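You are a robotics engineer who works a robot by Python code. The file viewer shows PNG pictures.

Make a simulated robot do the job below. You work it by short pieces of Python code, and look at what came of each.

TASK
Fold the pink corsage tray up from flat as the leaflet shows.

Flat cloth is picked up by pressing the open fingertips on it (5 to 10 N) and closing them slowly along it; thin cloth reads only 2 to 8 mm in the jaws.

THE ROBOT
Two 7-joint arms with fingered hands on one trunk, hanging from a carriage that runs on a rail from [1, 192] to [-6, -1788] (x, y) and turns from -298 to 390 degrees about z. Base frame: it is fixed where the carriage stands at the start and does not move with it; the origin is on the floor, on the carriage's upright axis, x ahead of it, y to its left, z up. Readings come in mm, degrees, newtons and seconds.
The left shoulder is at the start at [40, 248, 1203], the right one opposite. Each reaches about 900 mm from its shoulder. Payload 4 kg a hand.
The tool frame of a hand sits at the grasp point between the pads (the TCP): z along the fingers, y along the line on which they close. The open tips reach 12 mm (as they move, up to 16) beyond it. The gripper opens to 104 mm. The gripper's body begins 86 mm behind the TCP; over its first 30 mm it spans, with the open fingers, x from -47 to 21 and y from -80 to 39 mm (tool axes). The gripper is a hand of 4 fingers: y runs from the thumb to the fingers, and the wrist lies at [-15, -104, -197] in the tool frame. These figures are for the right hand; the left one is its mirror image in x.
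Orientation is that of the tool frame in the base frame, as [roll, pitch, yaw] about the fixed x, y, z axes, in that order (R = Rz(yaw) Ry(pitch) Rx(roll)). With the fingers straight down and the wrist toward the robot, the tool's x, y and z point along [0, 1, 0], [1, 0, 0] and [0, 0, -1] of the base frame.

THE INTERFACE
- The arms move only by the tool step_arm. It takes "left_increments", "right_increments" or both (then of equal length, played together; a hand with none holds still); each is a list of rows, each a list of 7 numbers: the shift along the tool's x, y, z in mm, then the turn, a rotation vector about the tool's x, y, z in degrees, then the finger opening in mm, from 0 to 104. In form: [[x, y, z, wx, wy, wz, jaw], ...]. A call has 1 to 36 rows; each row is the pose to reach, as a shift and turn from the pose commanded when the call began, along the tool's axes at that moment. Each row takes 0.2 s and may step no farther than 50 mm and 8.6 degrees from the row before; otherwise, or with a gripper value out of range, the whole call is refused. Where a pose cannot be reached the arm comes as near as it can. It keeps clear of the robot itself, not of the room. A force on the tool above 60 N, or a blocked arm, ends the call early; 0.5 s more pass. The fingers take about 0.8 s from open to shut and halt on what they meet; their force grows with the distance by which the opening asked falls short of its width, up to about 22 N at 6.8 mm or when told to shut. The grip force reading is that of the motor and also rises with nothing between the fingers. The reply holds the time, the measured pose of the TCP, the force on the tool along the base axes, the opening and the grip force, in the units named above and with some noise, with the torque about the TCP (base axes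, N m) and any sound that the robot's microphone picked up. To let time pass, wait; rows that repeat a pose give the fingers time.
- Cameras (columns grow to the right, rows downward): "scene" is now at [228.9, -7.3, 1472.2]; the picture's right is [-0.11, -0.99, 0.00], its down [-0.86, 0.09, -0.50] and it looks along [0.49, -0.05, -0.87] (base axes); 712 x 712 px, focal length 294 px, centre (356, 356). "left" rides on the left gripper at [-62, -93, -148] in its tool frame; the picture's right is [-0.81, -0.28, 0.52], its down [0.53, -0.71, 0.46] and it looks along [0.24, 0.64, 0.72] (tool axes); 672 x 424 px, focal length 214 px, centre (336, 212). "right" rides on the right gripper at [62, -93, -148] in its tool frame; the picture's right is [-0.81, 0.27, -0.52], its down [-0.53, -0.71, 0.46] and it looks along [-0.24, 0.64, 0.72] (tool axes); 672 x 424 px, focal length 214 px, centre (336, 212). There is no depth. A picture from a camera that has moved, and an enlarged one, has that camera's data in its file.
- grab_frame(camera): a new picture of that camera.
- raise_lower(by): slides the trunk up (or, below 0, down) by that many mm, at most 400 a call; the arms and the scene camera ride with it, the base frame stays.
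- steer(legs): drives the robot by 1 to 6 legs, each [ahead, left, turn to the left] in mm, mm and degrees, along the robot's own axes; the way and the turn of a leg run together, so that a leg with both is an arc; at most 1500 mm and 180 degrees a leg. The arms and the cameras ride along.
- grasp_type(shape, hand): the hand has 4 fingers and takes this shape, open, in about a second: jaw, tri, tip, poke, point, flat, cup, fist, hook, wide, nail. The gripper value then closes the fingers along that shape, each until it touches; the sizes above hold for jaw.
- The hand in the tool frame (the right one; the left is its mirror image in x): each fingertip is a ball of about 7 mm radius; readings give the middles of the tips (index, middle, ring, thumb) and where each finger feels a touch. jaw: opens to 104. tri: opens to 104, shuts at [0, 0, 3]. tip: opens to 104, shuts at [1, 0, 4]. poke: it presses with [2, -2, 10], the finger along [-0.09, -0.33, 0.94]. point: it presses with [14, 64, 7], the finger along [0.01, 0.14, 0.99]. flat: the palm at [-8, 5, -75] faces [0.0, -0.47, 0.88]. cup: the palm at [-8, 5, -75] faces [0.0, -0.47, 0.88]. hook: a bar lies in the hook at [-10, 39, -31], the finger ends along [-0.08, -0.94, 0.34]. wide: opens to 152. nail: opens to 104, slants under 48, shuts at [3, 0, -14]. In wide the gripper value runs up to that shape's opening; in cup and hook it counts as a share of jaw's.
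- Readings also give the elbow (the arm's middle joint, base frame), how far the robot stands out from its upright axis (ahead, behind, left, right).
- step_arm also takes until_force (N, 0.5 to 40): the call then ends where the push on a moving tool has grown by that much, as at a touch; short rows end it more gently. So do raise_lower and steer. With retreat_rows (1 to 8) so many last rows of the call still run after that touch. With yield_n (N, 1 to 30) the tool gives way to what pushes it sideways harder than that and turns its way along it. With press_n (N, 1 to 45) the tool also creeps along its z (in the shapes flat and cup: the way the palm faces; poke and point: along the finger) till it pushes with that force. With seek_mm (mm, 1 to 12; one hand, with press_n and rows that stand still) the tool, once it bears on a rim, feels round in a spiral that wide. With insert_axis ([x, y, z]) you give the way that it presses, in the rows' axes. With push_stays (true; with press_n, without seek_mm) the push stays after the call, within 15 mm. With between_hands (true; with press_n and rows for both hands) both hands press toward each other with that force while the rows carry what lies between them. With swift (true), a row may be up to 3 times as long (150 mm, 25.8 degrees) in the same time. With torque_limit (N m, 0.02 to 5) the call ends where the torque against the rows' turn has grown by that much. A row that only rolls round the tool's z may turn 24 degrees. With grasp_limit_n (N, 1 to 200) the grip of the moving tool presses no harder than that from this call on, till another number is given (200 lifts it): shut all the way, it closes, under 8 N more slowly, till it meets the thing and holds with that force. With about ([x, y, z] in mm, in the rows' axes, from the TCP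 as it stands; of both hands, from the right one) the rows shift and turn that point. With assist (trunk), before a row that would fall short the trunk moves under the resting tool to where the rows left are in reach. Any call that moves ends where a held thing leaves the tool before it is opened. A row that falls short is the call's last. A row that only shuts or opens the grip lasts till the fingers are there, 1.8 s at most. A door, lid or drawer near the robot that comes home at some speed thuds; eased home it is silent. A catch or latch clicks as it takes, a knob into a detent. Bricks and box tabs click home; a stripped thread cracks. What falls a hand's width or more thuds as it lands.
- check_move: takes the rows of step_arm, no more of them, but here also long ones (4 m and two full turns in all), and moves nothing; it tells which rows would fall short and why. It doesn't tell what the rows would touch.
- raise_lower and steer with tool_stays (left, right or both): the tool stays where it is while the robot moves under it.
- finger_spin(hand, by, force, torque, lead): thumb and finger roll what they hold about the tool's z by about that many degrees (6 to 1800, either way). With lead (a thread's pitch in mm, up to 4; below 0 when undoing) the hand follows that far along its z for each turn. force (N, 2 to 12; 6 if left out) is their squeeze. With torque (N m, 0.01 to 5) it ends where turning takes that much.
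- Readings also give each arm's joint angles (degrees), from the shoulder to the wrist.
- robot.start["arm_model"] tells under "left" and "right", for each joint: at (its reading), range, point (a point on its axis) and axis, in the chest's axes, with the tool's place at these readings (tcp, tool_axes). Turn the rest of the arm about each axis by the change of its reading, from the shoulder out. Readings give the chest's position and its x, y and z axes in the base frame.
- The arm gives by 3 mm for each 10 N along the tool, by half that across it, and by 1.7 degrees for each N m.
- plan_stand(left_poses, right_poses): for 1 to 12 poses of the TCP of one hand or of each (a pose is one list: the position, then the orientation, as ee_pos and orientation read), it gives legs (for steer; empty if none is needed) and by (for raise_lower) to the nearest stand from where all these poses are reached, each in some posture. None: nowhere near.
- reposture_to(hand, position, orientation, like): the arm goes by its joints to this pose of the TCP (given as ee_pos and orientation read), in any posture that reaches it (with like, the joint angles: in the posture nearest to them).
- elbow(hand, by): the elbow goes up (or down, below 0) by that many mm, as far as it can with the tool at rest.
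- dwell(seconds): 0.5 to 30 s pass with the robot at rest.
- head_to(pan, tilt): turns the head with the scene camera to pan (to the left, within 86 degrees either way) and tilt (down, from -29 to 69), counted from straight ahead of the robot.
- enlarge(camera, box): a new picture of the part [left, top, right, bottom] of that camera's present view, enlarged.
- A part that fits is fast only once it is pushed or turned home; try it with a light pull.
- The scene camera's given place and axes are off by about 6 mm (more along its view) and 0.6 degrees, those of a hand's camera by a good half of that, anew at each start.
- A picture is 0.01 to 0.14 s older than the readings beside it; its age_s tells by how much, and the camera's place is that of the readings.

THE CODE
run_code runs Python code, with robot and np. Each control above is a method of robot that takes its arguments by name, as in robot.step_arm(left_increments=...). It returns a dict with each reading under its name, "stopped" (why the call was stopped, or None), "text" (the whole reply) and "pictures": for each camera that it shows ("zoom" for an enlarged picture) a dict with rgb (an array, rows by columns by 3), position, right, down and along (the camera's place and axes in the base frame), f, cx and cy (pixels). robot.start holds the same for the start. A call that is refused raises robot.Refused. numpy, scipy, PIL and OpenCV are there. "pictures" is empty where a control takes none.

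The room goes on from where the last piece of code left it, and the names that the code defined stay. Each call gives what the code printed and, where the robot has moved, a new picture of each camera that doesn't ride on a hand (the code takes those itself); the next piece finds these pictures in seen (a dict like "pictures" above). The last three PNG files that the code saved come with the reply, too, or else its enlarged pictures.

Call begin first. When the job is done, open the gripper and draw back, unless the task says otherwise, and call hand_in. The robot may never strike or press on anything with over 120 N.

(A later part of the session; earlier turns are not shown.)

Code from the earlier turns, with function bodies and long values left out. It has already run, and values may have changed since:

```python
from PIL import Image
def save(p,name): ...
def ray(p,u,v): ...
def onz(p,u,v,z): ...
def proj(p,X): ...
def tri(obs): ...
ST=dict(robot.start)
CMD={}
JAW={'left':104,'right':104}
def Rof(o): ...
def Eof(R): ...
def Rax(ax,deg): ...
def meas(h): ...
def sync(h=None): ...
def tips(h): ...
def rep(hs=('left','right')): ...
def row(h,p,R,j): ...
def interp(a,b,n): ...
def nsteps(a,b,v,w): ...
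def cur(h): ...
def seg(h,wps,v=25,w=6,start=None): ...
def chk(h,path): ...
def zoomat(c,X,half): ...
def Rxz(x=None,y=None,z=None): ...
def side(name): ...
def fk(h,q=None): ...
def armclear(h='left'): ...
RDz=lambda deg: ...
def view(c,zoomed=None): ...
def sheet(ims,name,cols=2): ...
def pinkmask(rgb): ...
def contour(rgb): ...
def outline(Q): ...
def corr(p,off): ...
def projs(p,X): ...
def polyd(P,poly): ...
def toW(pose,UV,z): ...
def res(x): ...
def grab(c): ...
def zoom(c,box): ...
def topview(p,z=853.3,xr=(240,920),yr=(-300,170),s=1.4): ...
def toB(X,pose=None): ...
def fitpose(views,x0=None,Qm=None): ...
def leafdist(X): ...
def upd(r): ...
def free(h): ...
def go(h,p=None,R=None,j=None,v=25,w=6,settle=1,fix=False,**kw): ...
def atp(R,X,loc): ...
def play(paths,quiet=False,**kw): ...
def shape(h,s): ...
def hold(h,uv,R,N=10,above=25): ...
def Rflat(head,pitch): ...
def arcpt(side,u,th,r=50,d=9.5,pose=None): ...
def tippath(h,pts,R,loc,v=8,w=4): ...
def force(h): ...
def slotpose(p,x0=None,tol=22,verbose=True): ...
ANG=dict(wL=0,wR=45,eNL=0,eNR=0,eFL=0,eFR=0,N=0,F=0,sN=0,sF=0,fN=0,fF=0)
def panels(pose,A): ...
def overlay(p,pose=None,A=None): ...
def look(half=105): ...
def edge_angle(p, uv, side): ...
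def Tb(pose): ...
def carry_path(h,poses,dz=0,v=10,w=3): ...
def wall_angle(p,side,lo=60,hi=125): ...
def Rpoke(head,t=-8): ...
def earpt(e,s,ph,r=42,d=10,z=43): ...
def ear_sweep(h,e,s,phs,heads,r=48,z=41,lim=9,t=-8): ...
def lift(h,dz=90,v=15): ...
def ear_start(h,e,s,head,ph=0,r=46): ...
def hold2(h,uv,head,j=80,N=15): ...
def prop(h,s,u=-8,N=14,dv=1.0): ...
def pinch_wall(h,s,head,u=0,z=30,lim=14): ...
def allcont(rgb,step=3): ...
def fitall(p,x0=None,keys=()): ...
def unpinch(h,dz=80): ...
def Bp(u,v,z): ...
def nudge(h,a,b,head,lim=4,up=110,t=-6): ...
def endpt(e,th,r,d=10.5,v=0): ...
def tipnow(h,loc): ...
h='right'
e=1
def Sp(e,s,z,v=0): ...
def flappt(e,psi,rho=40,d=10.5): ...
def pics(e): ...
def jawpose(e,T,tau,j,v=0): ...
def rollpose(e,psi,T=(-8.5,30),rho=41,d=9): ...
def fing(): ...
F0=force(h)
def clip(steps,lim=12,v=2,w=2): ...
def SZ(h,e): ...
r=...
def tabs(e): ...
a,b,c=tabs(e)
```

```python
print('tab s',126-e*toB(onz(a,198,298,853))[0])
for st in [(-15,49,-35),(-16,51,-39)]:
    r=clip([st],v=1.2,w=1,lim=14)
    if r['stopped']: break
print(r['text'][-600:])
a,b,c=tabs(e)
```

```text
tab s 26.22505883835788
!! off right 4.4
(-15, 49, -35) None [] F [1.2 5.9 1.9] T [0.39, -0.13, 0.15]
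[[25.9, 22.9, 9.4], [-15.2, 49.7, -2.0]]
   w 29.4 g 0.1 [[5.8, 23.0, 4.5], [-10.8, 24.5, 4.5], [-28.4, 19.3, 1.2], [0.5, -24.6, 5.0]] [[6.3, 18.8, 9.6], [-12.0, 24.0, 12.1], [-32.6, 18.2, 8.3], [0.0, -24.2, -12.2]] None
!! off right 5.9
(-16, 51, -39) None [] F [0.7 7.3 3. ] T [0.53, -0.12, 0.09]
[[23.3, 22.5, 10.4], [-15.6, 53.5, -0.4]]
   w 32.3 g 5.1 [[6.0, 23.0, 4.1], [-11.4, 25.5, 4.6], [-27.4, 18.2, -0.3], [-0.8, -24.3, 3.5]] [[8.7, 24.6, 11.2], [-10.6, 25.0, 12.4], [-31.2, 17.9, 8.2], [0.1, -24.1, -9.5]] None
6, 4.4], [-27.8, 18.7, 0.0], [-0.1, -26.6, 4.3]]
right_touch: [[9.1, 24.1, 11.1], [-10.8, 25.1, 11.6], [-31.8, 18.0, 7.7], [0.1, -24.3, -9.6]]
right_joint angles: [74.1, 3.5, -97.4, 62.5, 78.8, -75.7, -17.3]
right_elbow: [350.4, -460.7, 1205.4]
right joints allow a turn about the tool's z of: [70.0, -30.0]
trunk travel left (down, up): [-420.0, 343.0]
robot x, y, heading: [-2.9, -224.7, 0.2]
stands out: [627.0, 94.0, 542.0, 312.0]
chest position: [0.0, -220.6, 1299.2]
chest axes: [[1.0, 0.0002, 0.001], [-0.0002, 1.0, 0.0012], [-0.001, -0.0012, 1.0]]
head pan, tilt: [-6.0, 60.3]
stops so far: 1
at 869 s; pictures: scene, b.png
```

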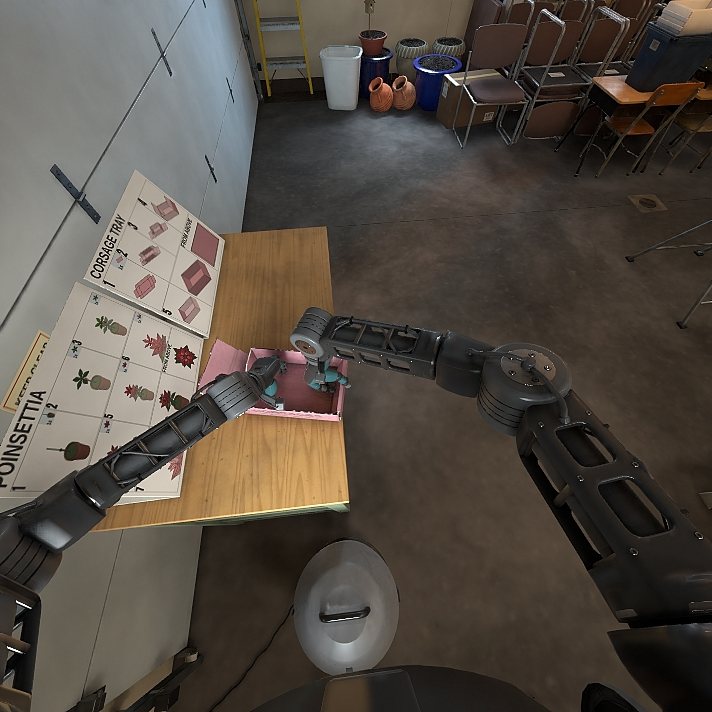

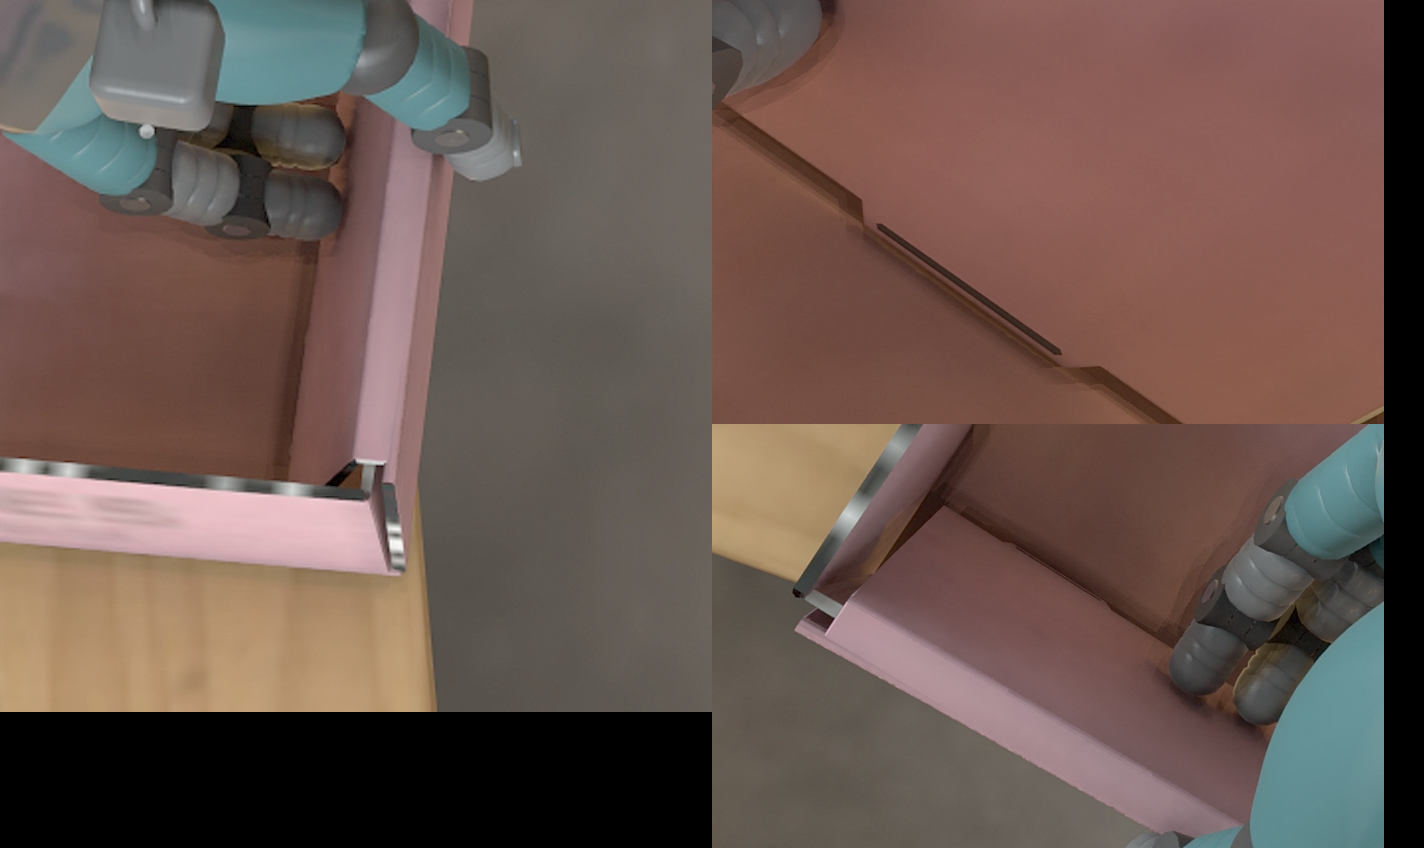

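```python
print('tab s',126-e*toB(onz(a,245,298,853))[0])
def clipF(steps,lim=14,v=1.5,w=1.2):
    out=[]
    for s,z,tau in steps:
        D=JAW[h]+14; out.append((s-D*np.cos(np.radians(tau)),z-D*np.sin(np.radians(tau)),tau))
    return clip(out,lim,v,w)
r=clipF([(25,22,-27)])
sync('left'); play({'left':[cur('left')]*6},press_n=22,push_stays=True)
r=clipF([(26,13,-20)])
pics(e)
```

```text
tab s 23.287701566175386
(np.float64(-14.204287064288188), np.float64(41.97558198854006), -27) None [] F [-0.7  1.3  3.9] T [0.12, -0.05, 0.03]
[[25.0, 23.7, 9.6], [-14.4, 44.7, -1.4]]
   w 28.0 g 0.6 [[6.4, 21.8, 3.6], [-11.3, 22.4, 3.8], [-27.0, 21.7, 0.2], [-0.4, -22.2, 2.8]] [None, [-12.3, 20.6, 11.5], None, [0.7, -22.0, -18.3]] None
t 873.5 stopped: None
  left [554.7 -50.7 863. ] [178.9   0.4  79. ] F [-3.  -1.7 22.5] T [0.1, 0.37, 0.09] w 77.7 g 0.0
  > left_touch: [-, [9.4, 45.9, 10.3], -, [-3.6, -53.9, 10.2]]
  > right_touch: [-, [-14.9, 20.1, 11.5], -, [0.3, -23.9, -19.4]]
(np.float64(-15.346475314579969), np.float64(28.048886306329422), -20) None [] F [-0.4  1.4  4.1] T [0.11, -0.05, 0.05]
[[27.0, 14.1, 10.4], [-14.7, 30.0, -0.5]]
   w 27.9 g 0.5 [[6.4, 21.8, 3.6], [-11.3, 22.4, 3.8], [-27.1, 23.7, 0.0], [-0.4, -22.2, 2.8]] [[5.6, 16.4, 7.5], [-14.2, 19.2, 10.4], None, [1.1, -25.8, -32.2]] None
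at 876 s; pictures: scene, a.png
```

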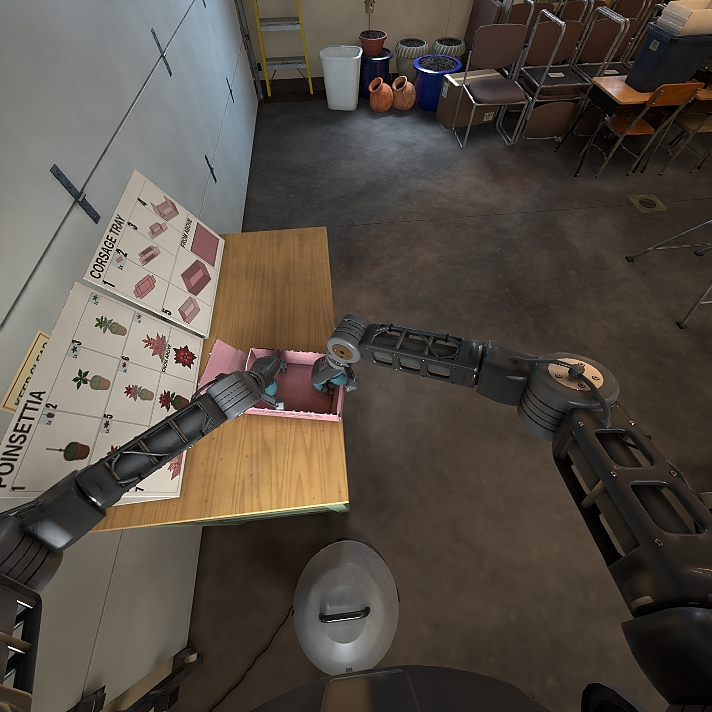

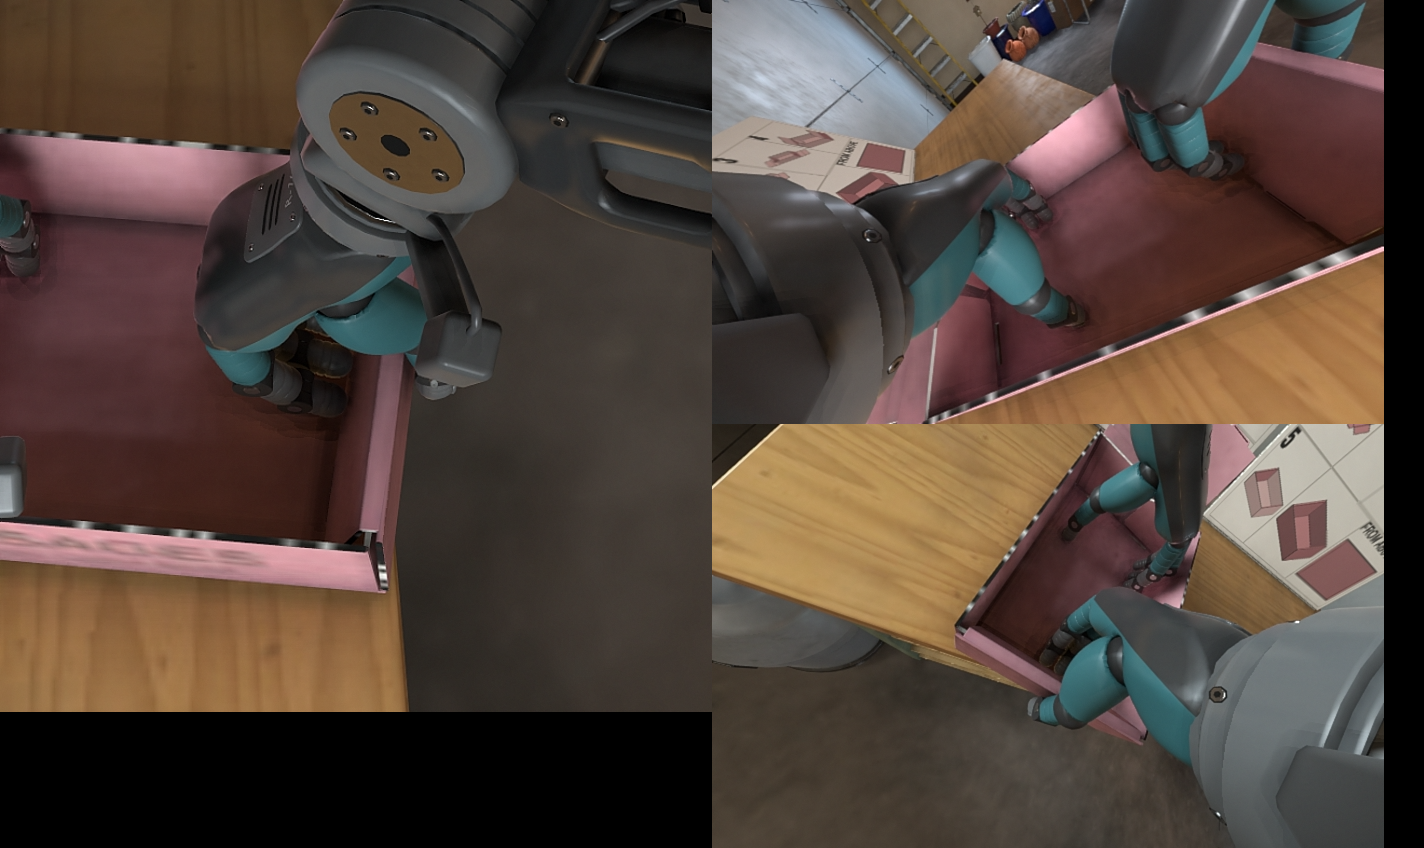

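```python
r=clipF([(21,14.5,-25)])
a,b,c=tabs(e)
if not r['stopped'] and 'click' not in r['text']: r=clipF([(16,16,-30)]); a,b,c=tabs(e)
```

```text
(np.float64(-18.8775426296126), np.float64(33.09520351659077), -25) None [] F [1.8 5.3 1.4] T [0.23, -0.07, 0.03]
[[25.4, 13.6, 10.0], [-17.0, 35.2, -0.5]]
   w 29.3 g 0.1 [[6.2, 24.1, 3.3], [-10.8, 25.3, 5.3], [-27.1, 23.7, 0.0], [-0.4, -22.2, 2.8]] [[6.2, 19.9, 8.4], [-13.1, 24.4, 12.6], None, [1.4, -24.9, -27.9]] None
!! off right 5.8
(np.float64(-22.105117766515306), np.float64(38.0), -30) None [] F [1.6 7.2 1.5] T [0.26, -0.1, 0.03]
[[22.8, 14.2, 11.2], [-16.2, 39.0, -0.8]]
   w 30.2 g 4.3 [[7.4, 24.4, 3.7], [-11.1, 26.8, 4.6], [-27.1, 23.7, 0.0], [0.8, -19.3, 1.8]] [[6.9, 21.4, 7.3], [-12.3, 26.0, 12.8], None, [1.5, -22.2, -23.6]] None
at 881 s; pictures: scene, b.png
```

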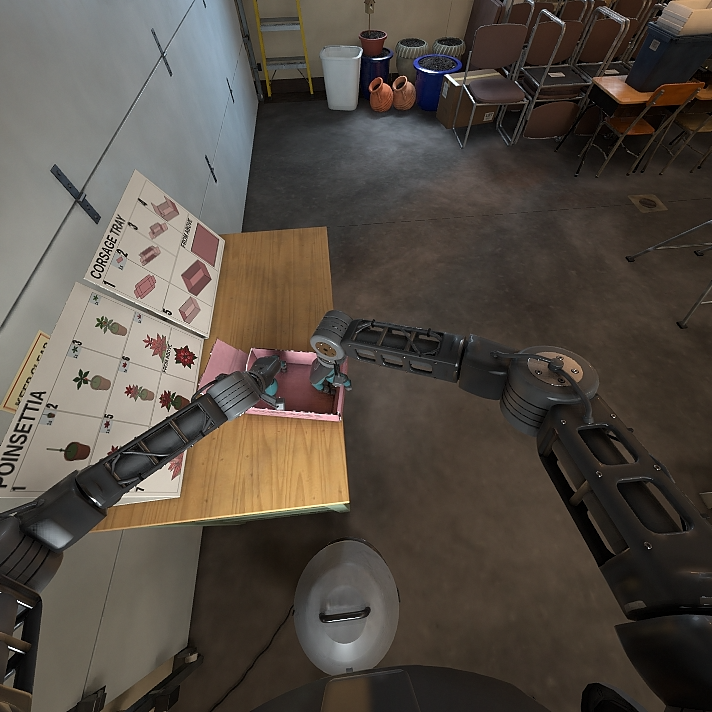

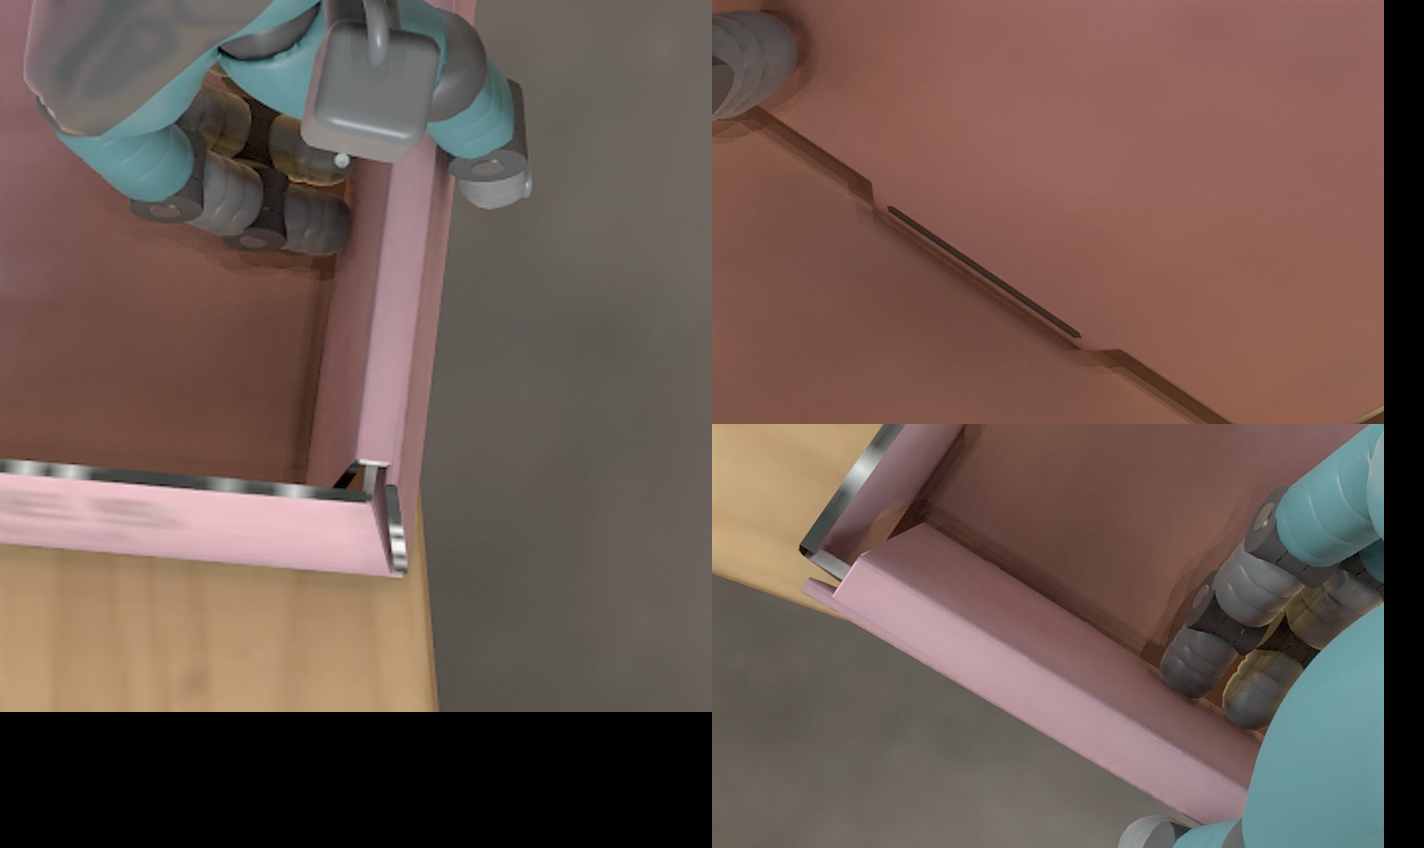

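```python
print('tab s',126-e*toB(onz(a,270,285,853))[0])
for st in [(12,17,-33),(8,18,-36)]:
    r=clipF([st],lim=12)
    if r['stopped'] or 'click' in r['text']: break
a,b,c=tabs(e); print(ST['left_wrist_force'])
```

```text
tab s 20.07589470460742
!! off right 6.5
(np.float64(-24.901504989598656), np.float64(40.96411754066119), -33) None [] F [2.1 7.9 0.2] T [0.21, 0.0, 0.03]
[[22.1, 13.6, 11.6], [-18.3, 41.4, -0.5]]
   w 31.1 g 3.1 [[6.1, 24.8, 3.8], [-12.3, 28.5, 5.0], [-27.1, 23.7, 0.0], [-0.3, -20.5, 2.8]] [[5.9, 22.1, 8.1], [-12.2, 25.6, 12.8], None, [-0.2, -22.2, -22.5]] None
!! off right 5.0
(np.float64(-27.59674775249769), np.float64(43.862551100868814), -36) None [] F [ 1.9  9.3 -1.8] T [0.27, -0.06, 0.02]
[[15.8, 15.6, 9.6], [-19.8, 43.7, -1.8]]
   w 30.4 g 3.3 [[5.4, 26.4, 5.0], [-10.8, 27.9, 4.8], [-27.1, 23.7, 0.0], [0.6, -17.4, 2.3]] [[5.9, 21.2, 8.0], [-9.7, 27.9, 13.6], None, [0.3, -21.0, -22.4]] None
[-2.6, -5.3, 21.6]
at 885 s; pictures: scene, b.png
```

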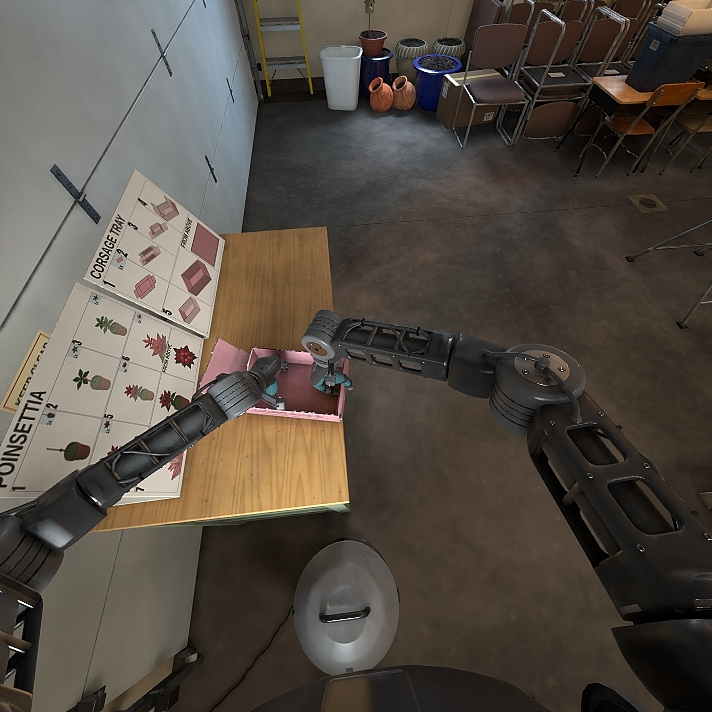

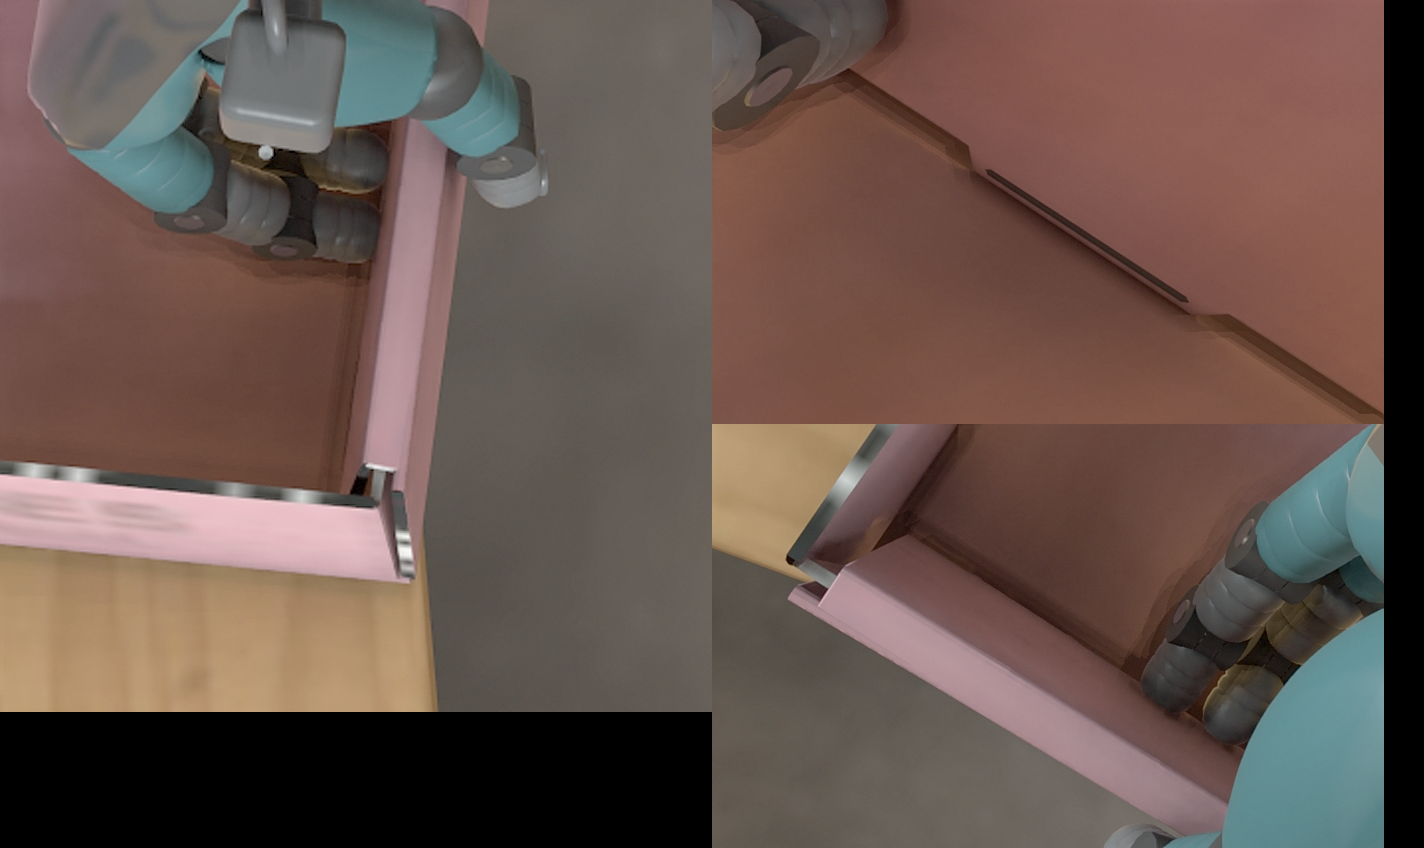

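```python
print('tab s',126-e*toB(onz(a,370,247,853))[0])
for st in [(4.5,18,-38),(1,18,-41)]:
    r=clipF([st],lim=12)
    if r['stopped'] or 'click' in r['text']: break
a,b,c=tabs(e); print(ST['left_wrist_force'])
```

```text
tab s 10.2684936115661
!! off right 7.1
(np.float64(-30.172473158695766), np.float64(45.08910491432896), -38) None [] F [ 1.7 10.7 -1.1] T [0.28, -0.03, 0.04]
[[15.5, 13.7, 9.3], [-24.3, 46.4, -1.4]]
   w 33.1 g 0.1 [[6.3, 25.3, 4.4], [-10.6, 28.6, 4.7], [-27.4, 22.5, 0.1], [0.1, -22.9, 2.2]] [[5.7, 22.4, 7.9], [-10.1, 27.3, 12.7], None, None] None
(np.float64(-32.20722152980197), np.float64(46.86659727558232), -41) stopped in row 1 (right hand): the held thing left the tool; the commanded pose is now the measured one [] F [ 1.9  7.  -2. ] T [0.14, -0.05, 0.04]
[[13.4, 19.3, 9.6], [-22.4, 47.1, -1.6]]
   w 29.7 g 0.0 [[7.0, 21.1, 4.0], [-11.1, 22.4, 3.4], [-27.4, 22.5, 0.1], [0.1, -22.9, 2.2]] [[6.9, 15.9, 6.7], [-7.3, 18.8, 10.6], None, None] None
[-2.7, -4.6, 22.0]
at 889 s; pictures: scene, b.png
```

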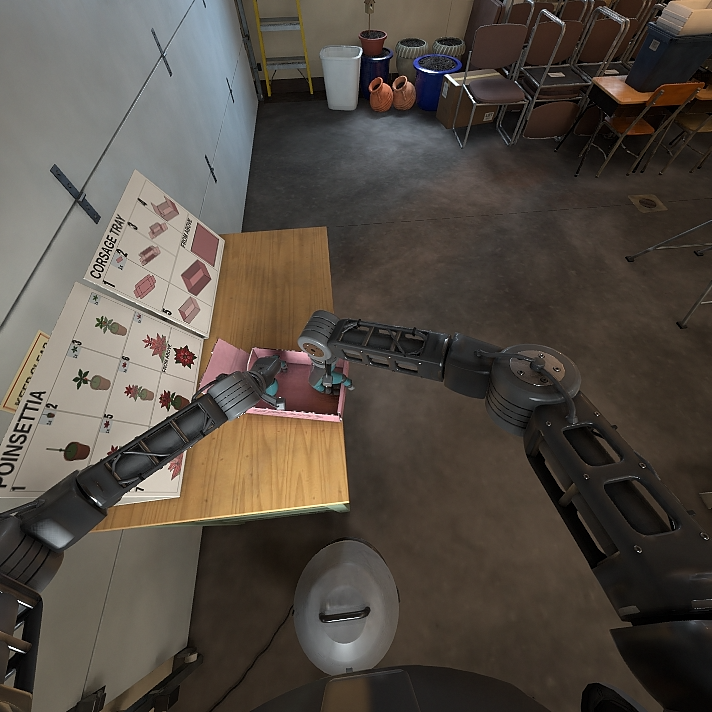

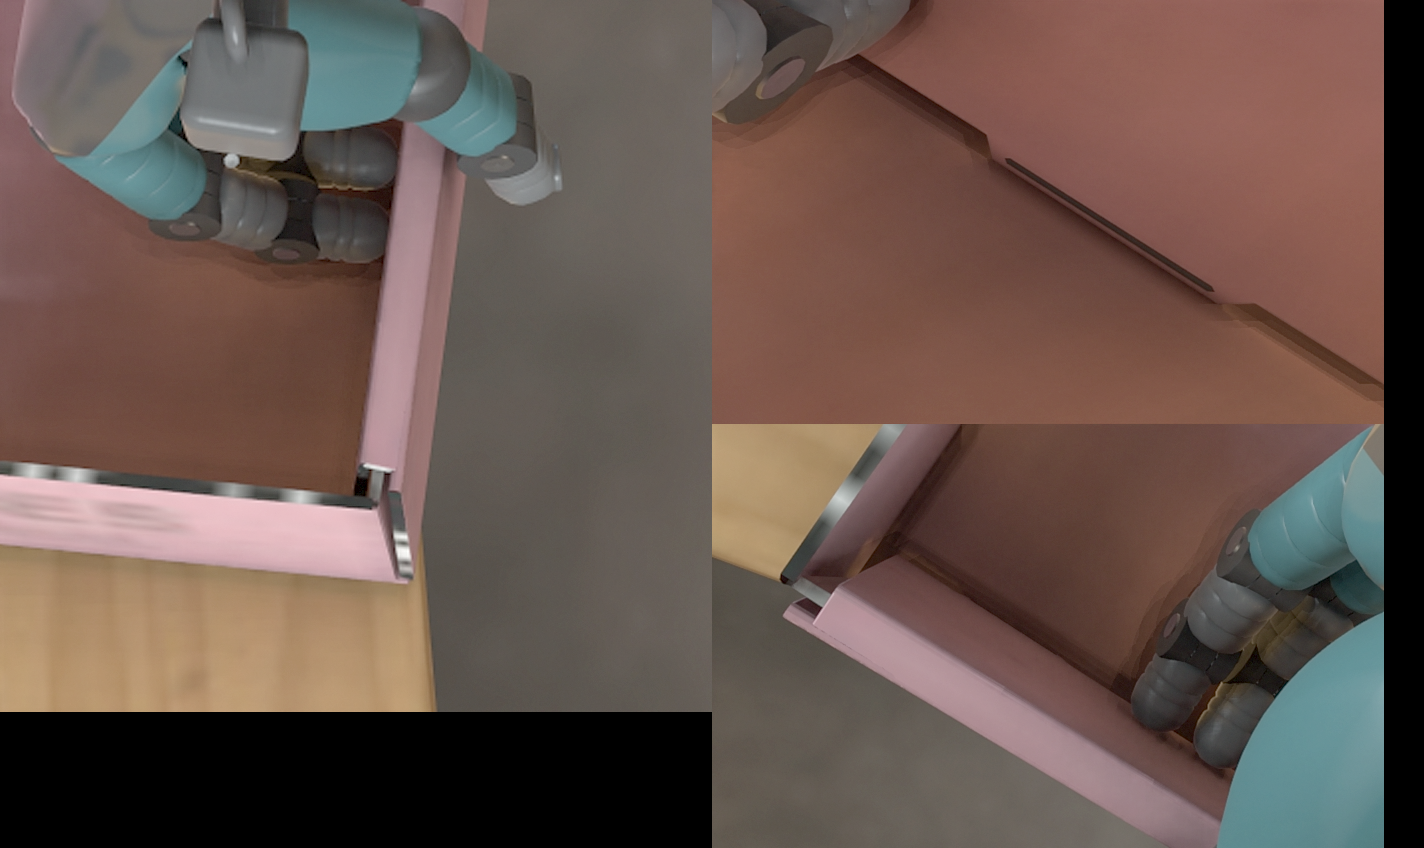

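```python
print(r['text'][-400:])
ANG.update(F=88,sF=90,fF=90)
v=look(125); P_=fitall(v); 
X=onz(a,392,232,853); print('tab s',126-e*toB(X)[0],126-e*toB(X,P_)[0])
z=zoomat('left',Sp(e,8,5,e*40),45); z2=zoomat('left',Sp(e,8,5,-e*40),45)
g=lambda im:np.clip(255*(im/255.)**0.6,0,255).astype('u1')
sheet([g(z['rgb']),g(z2['rgb'])],'a.png'); Image.fromarray(overlay(v,P_)).save('b.png')
```

```text
.0, -40.0]
trunk travel left (down, up): [-421.0, 342.0]
robot x, y, heading: [-2.9, -224.7, 0.2]
stands out: [628.0, 94.0, 540.0, 324.0]
chest position: [0.1, -220.7, 1299.0]
chest axes: [[1.0, 0.0, 0.0011], [0.0, 1.0, 0.001], [-0.0011, -0.001, 1.0]]
head pan, tilt: [-6.0, 60.3]
stops so far: 1
stopped in row 1 (right hand): the held thing left the tool; the commanded pose is now the measured one
fit [ 543.6  -97.7 -102.1] inl 0.52
tab s 7.429460584305531 11.283491439046841
at 889 s; pictures: a.png, b.png
```

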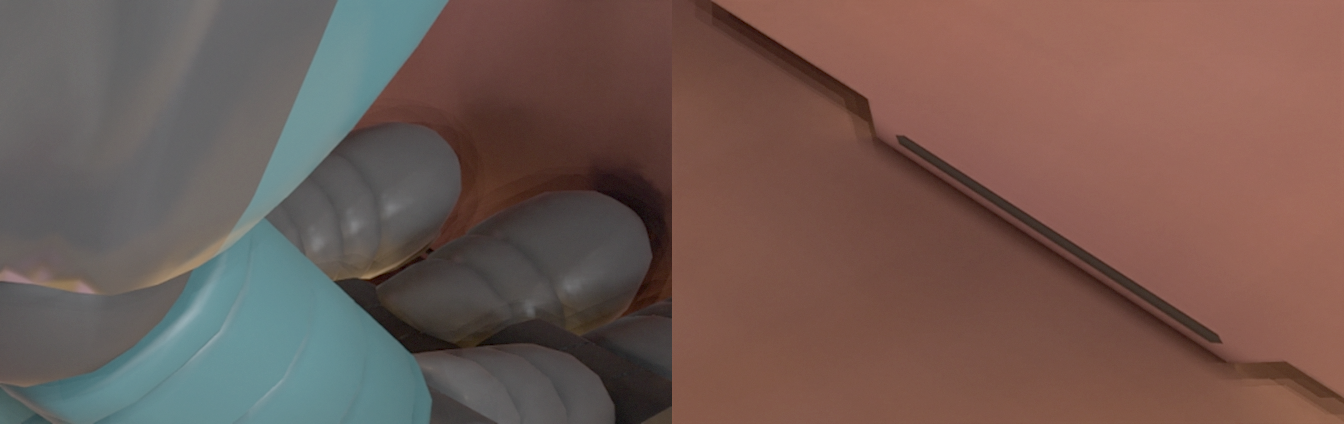

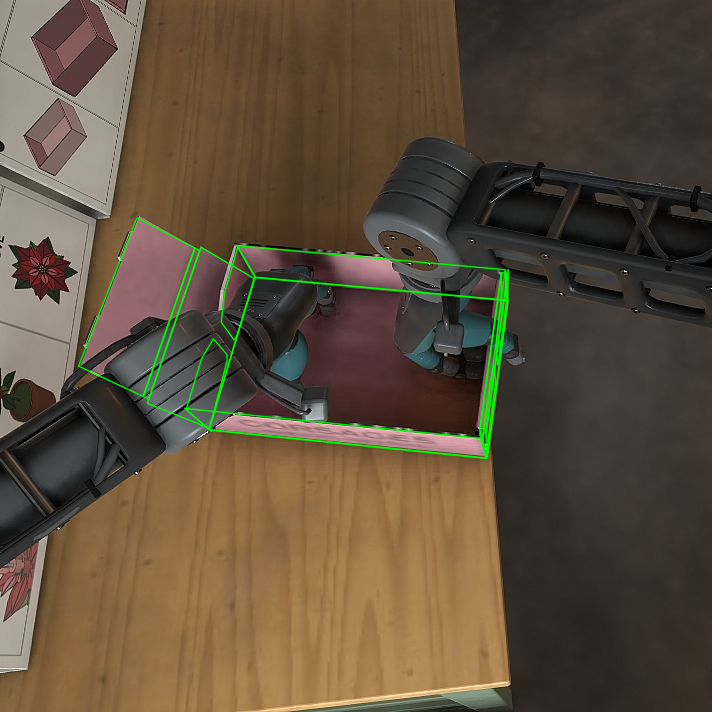

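```python
POSE=P_; print(SZ(h,e))
for st in [(13,18,-41),(9,17,-43),(6,17,-45)]:
    r=clipF([st],lim=12)
    if r['stopped'] or 'click' in r['text']: break
a,b,c=tabs(e); print(ST['left_wrist_force'])
```

```text
[[ 16.4  19.5  -5.9]
 [ 18.2  19.3  12.2]
 [ 20.6  22.   28.4]
 [-17.8  47.1   1.6]]
!! off right 4.8
(np.float64(-20.20722152980197), np.float64(46.86659727558232), -41) None [] F [ 4.3 13.1  4. ] T [0.33, -0.14, 0.13]
[[17.7, 18.6, 10.3], [-16.6, 50.0, -0.5]]
   w 29.8 g 0.0 [[5.9, 22.2, 3.6], [-11.2, 23.4, 4.2], [-27.4, 22.5, 0.1], [0.1, -22.9, 2.2]] [[6.1, 18.3, 7.7], [-9.2, 21.0, 12.2], None, None] None
!! off right 4.8
(np.float64(-23.179562871243498), np.float64(47.007927842749936), -43) None [] F [ 2.6 12.8  2.2] T [0.26, -0.06, 0.15]
[[11.4, 19.4, 11.0], [-20.1, 50.4, 0.0]]
   w 29.3 g 0.0 [[7.5, 21.6, 3.5], [-11.5, 21.1, 4.0], [-27.4, 22.5, 0.1], [0.1, -22.9, 2.2]] [[6.3, 17.0, 8.3], [-9.4, 20.2, 11.6], None, None] None
!! off right 4.3
(np.float64(-25.112698372208094), np.float64(48.11269837220809), -45) None [] F [ 2.5 12.9  2.2] T [0.28, -0.04, 0.09]
[[9.3, 16.9, 9.6], [-21.7, 50.3, -1.2]]
   w 29.5 g 0.0 [[6.8, 22.0, 4.1], [-11.4, 22.5, 4.4], [-27.4, 22.5, 0.1], [0.1, -22.9, 2.2]] [[7.0, 18.1, 8.2], [-8.5, 21.1, 12.4], None, None] None
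[-0.9, -6.5, 20.9]
at 894 s; pictures: scene, b.png
```

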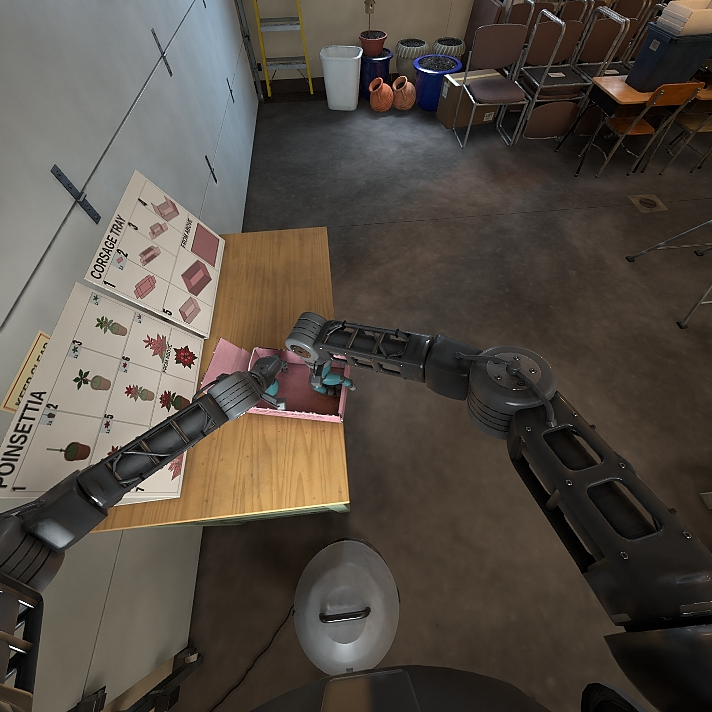

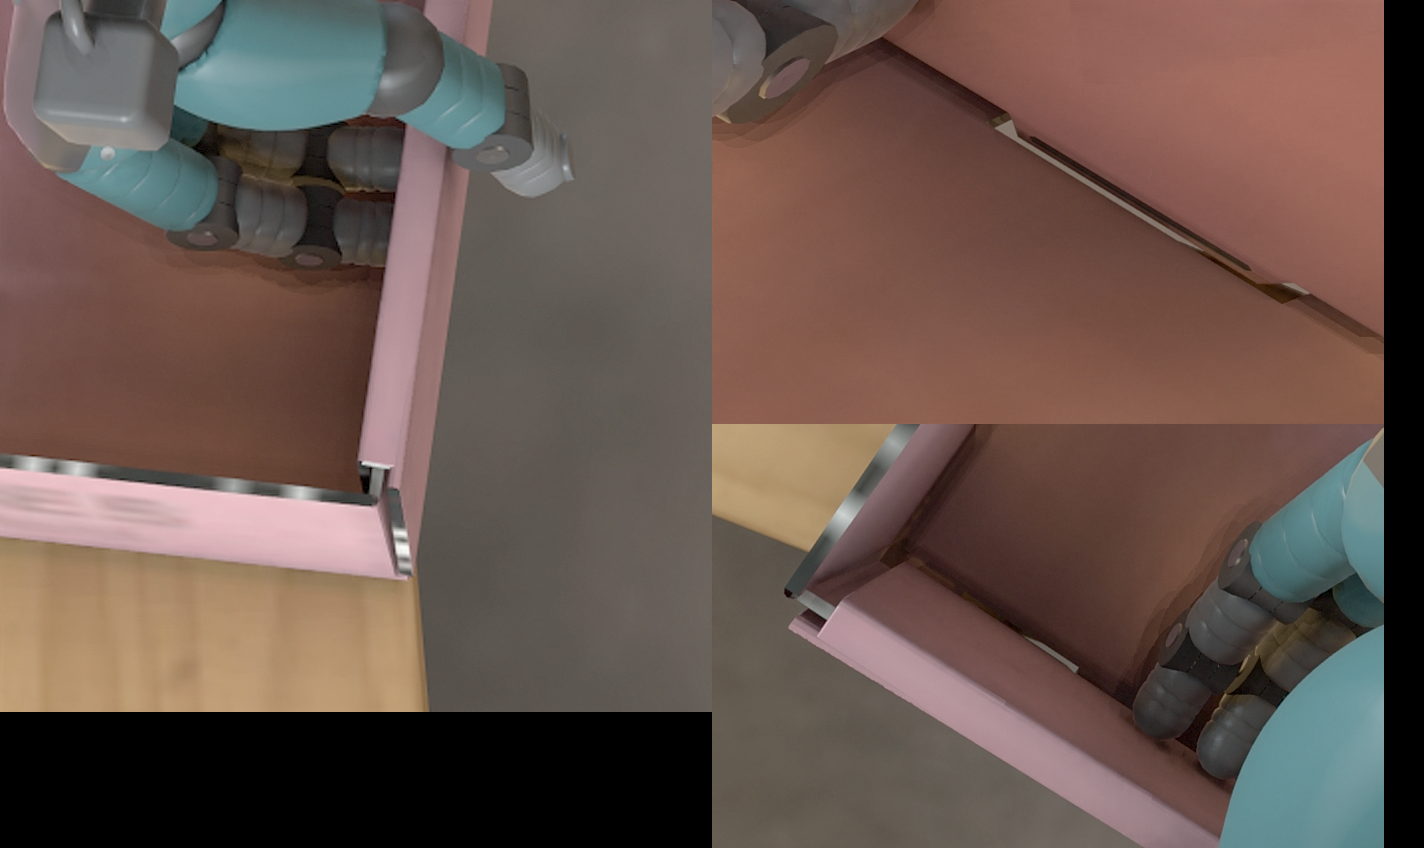

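```python
print([k for k in ST.keys()])
LOG=[]
_upd=upd
def upd(r):
    for l in r['text'].split('\n'):
        if any(w in l.lower() for w in['sound','click','heard','crack','thud','leant','microphone']): LOG.append((r.get('time_s'),l)); print('  ## ',l)
    return _upd(r)
r=clipF([(14,18,-40),(19,19,-33)],lim=30)
sync(h); play({h:seg(h,[jawpose(e,(-16,45),-15,JAW[h]),jawpose(e,(-19,55),0,JAW[h]),jawpose(e,(-19,110),0,JAW[h])],4,2.5)})
go(h,CMD[h][0]+[-20,-110,30],quiet=True)
upd(robot.dwell(seconds=1))
pics(e); a,b,c=tabs(e)
z=zoomat('left',Sp(e,8,5,e*40),45); z2=zoomat('left',Sp(e,8,5,-e*40),45); sheet([g(z['rgb']),g(z2['rgb'])],'c.png')
```

```text
['stopped', 'text', 'time_s', 'left_ee_pos', 'left_orientation', 'left_wrist_force', 'left_ft_torque', 'left_gripper_width', 'left_grip_force', 'left_shape', 'left_fingertips', 'left_joint angles', 'left_elbow', 'right_ee_pos', 'right_orientation', 'right_wrist_force', 'right_ft_torque', 'right_gripper_width', 'right_grip_force', 'right_shape', 'right_fingertips', 'right_joint angles', 'right_elbow', 'trunk travel left (down, up)', 'robot x, y, heading', 'stands out', 'chest position', 'chest axes', 'head pan, tilt', 'pictures', 'arm_model', "right joints allow a turn about the tool's z of", 'left hand out of reach, approached as far as the arm can', 'the left forearm leant on something, up to 29 N', 'stops so far', 'stopped (left hand)', 'the left forearm leant on something, up to 5 N', 'right hand out of reach, approached as far as the arm can', "left joints allow a turn about the tool's z of", 'stopped in row 12 (left hand)', 'stopped in row 11 (left hand)', 'stopped in row 6 (left hand)', 'stopped in row 10 (left hand)', 'stopped in row 7 (left hand)', 'stopped in row 14 (left hand)', 'left_still pressing with', 'stopped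 in row 14 (right hand)', 'stopped in row 6 (right hand)', 'stopped in row 4 (left hand)', 'stopped in row 8 (right hand)', 'right_still pressing with', 'stopped in row 4 (right hand)', 'stopped in row 5 (right hand)', 'stopped in row 9 (right hand)', 'stopped in row 3 (right hand)', 'stopped in row 1 (right hand)', 'left_mean force', 'left_touch', 'right_mean force', 'right_touch']
  ##  heard: click, click, click, click
!! off right 4.9
(np.float64(-17.901504989598656), np.float64(42.96411754066119), -33) None ['heard: click, click, click, click'] F [-0.2  0.  -0.1] T [0.03, -0.01, 0.02]
[[13.3, 15.9, 10.5], [-23.1, 42.5, 0.4]]
   w 28.6 g 0.1 [[6.8, 22.0, 4.1], [-10.7, 21.9, 4.2], [-27.4, 22.5, 0.1], [0.1, -22.9, 2.2]] None None
t 904.8 stopped: None
  right [ 517.1 -217.2  962. ] [179.9  -0.1 168.6] F [-0.6 -0.5 -0.6] T [-0.04, 0.03, -0.01] w 28.6 g 0.0
  > left_touch: [-, [11.6, 48.2, 13.2], -, [-3.7, -53.0, 11.3]]
at 908 s; pictures: scene, a.png, b.png, c.png
```

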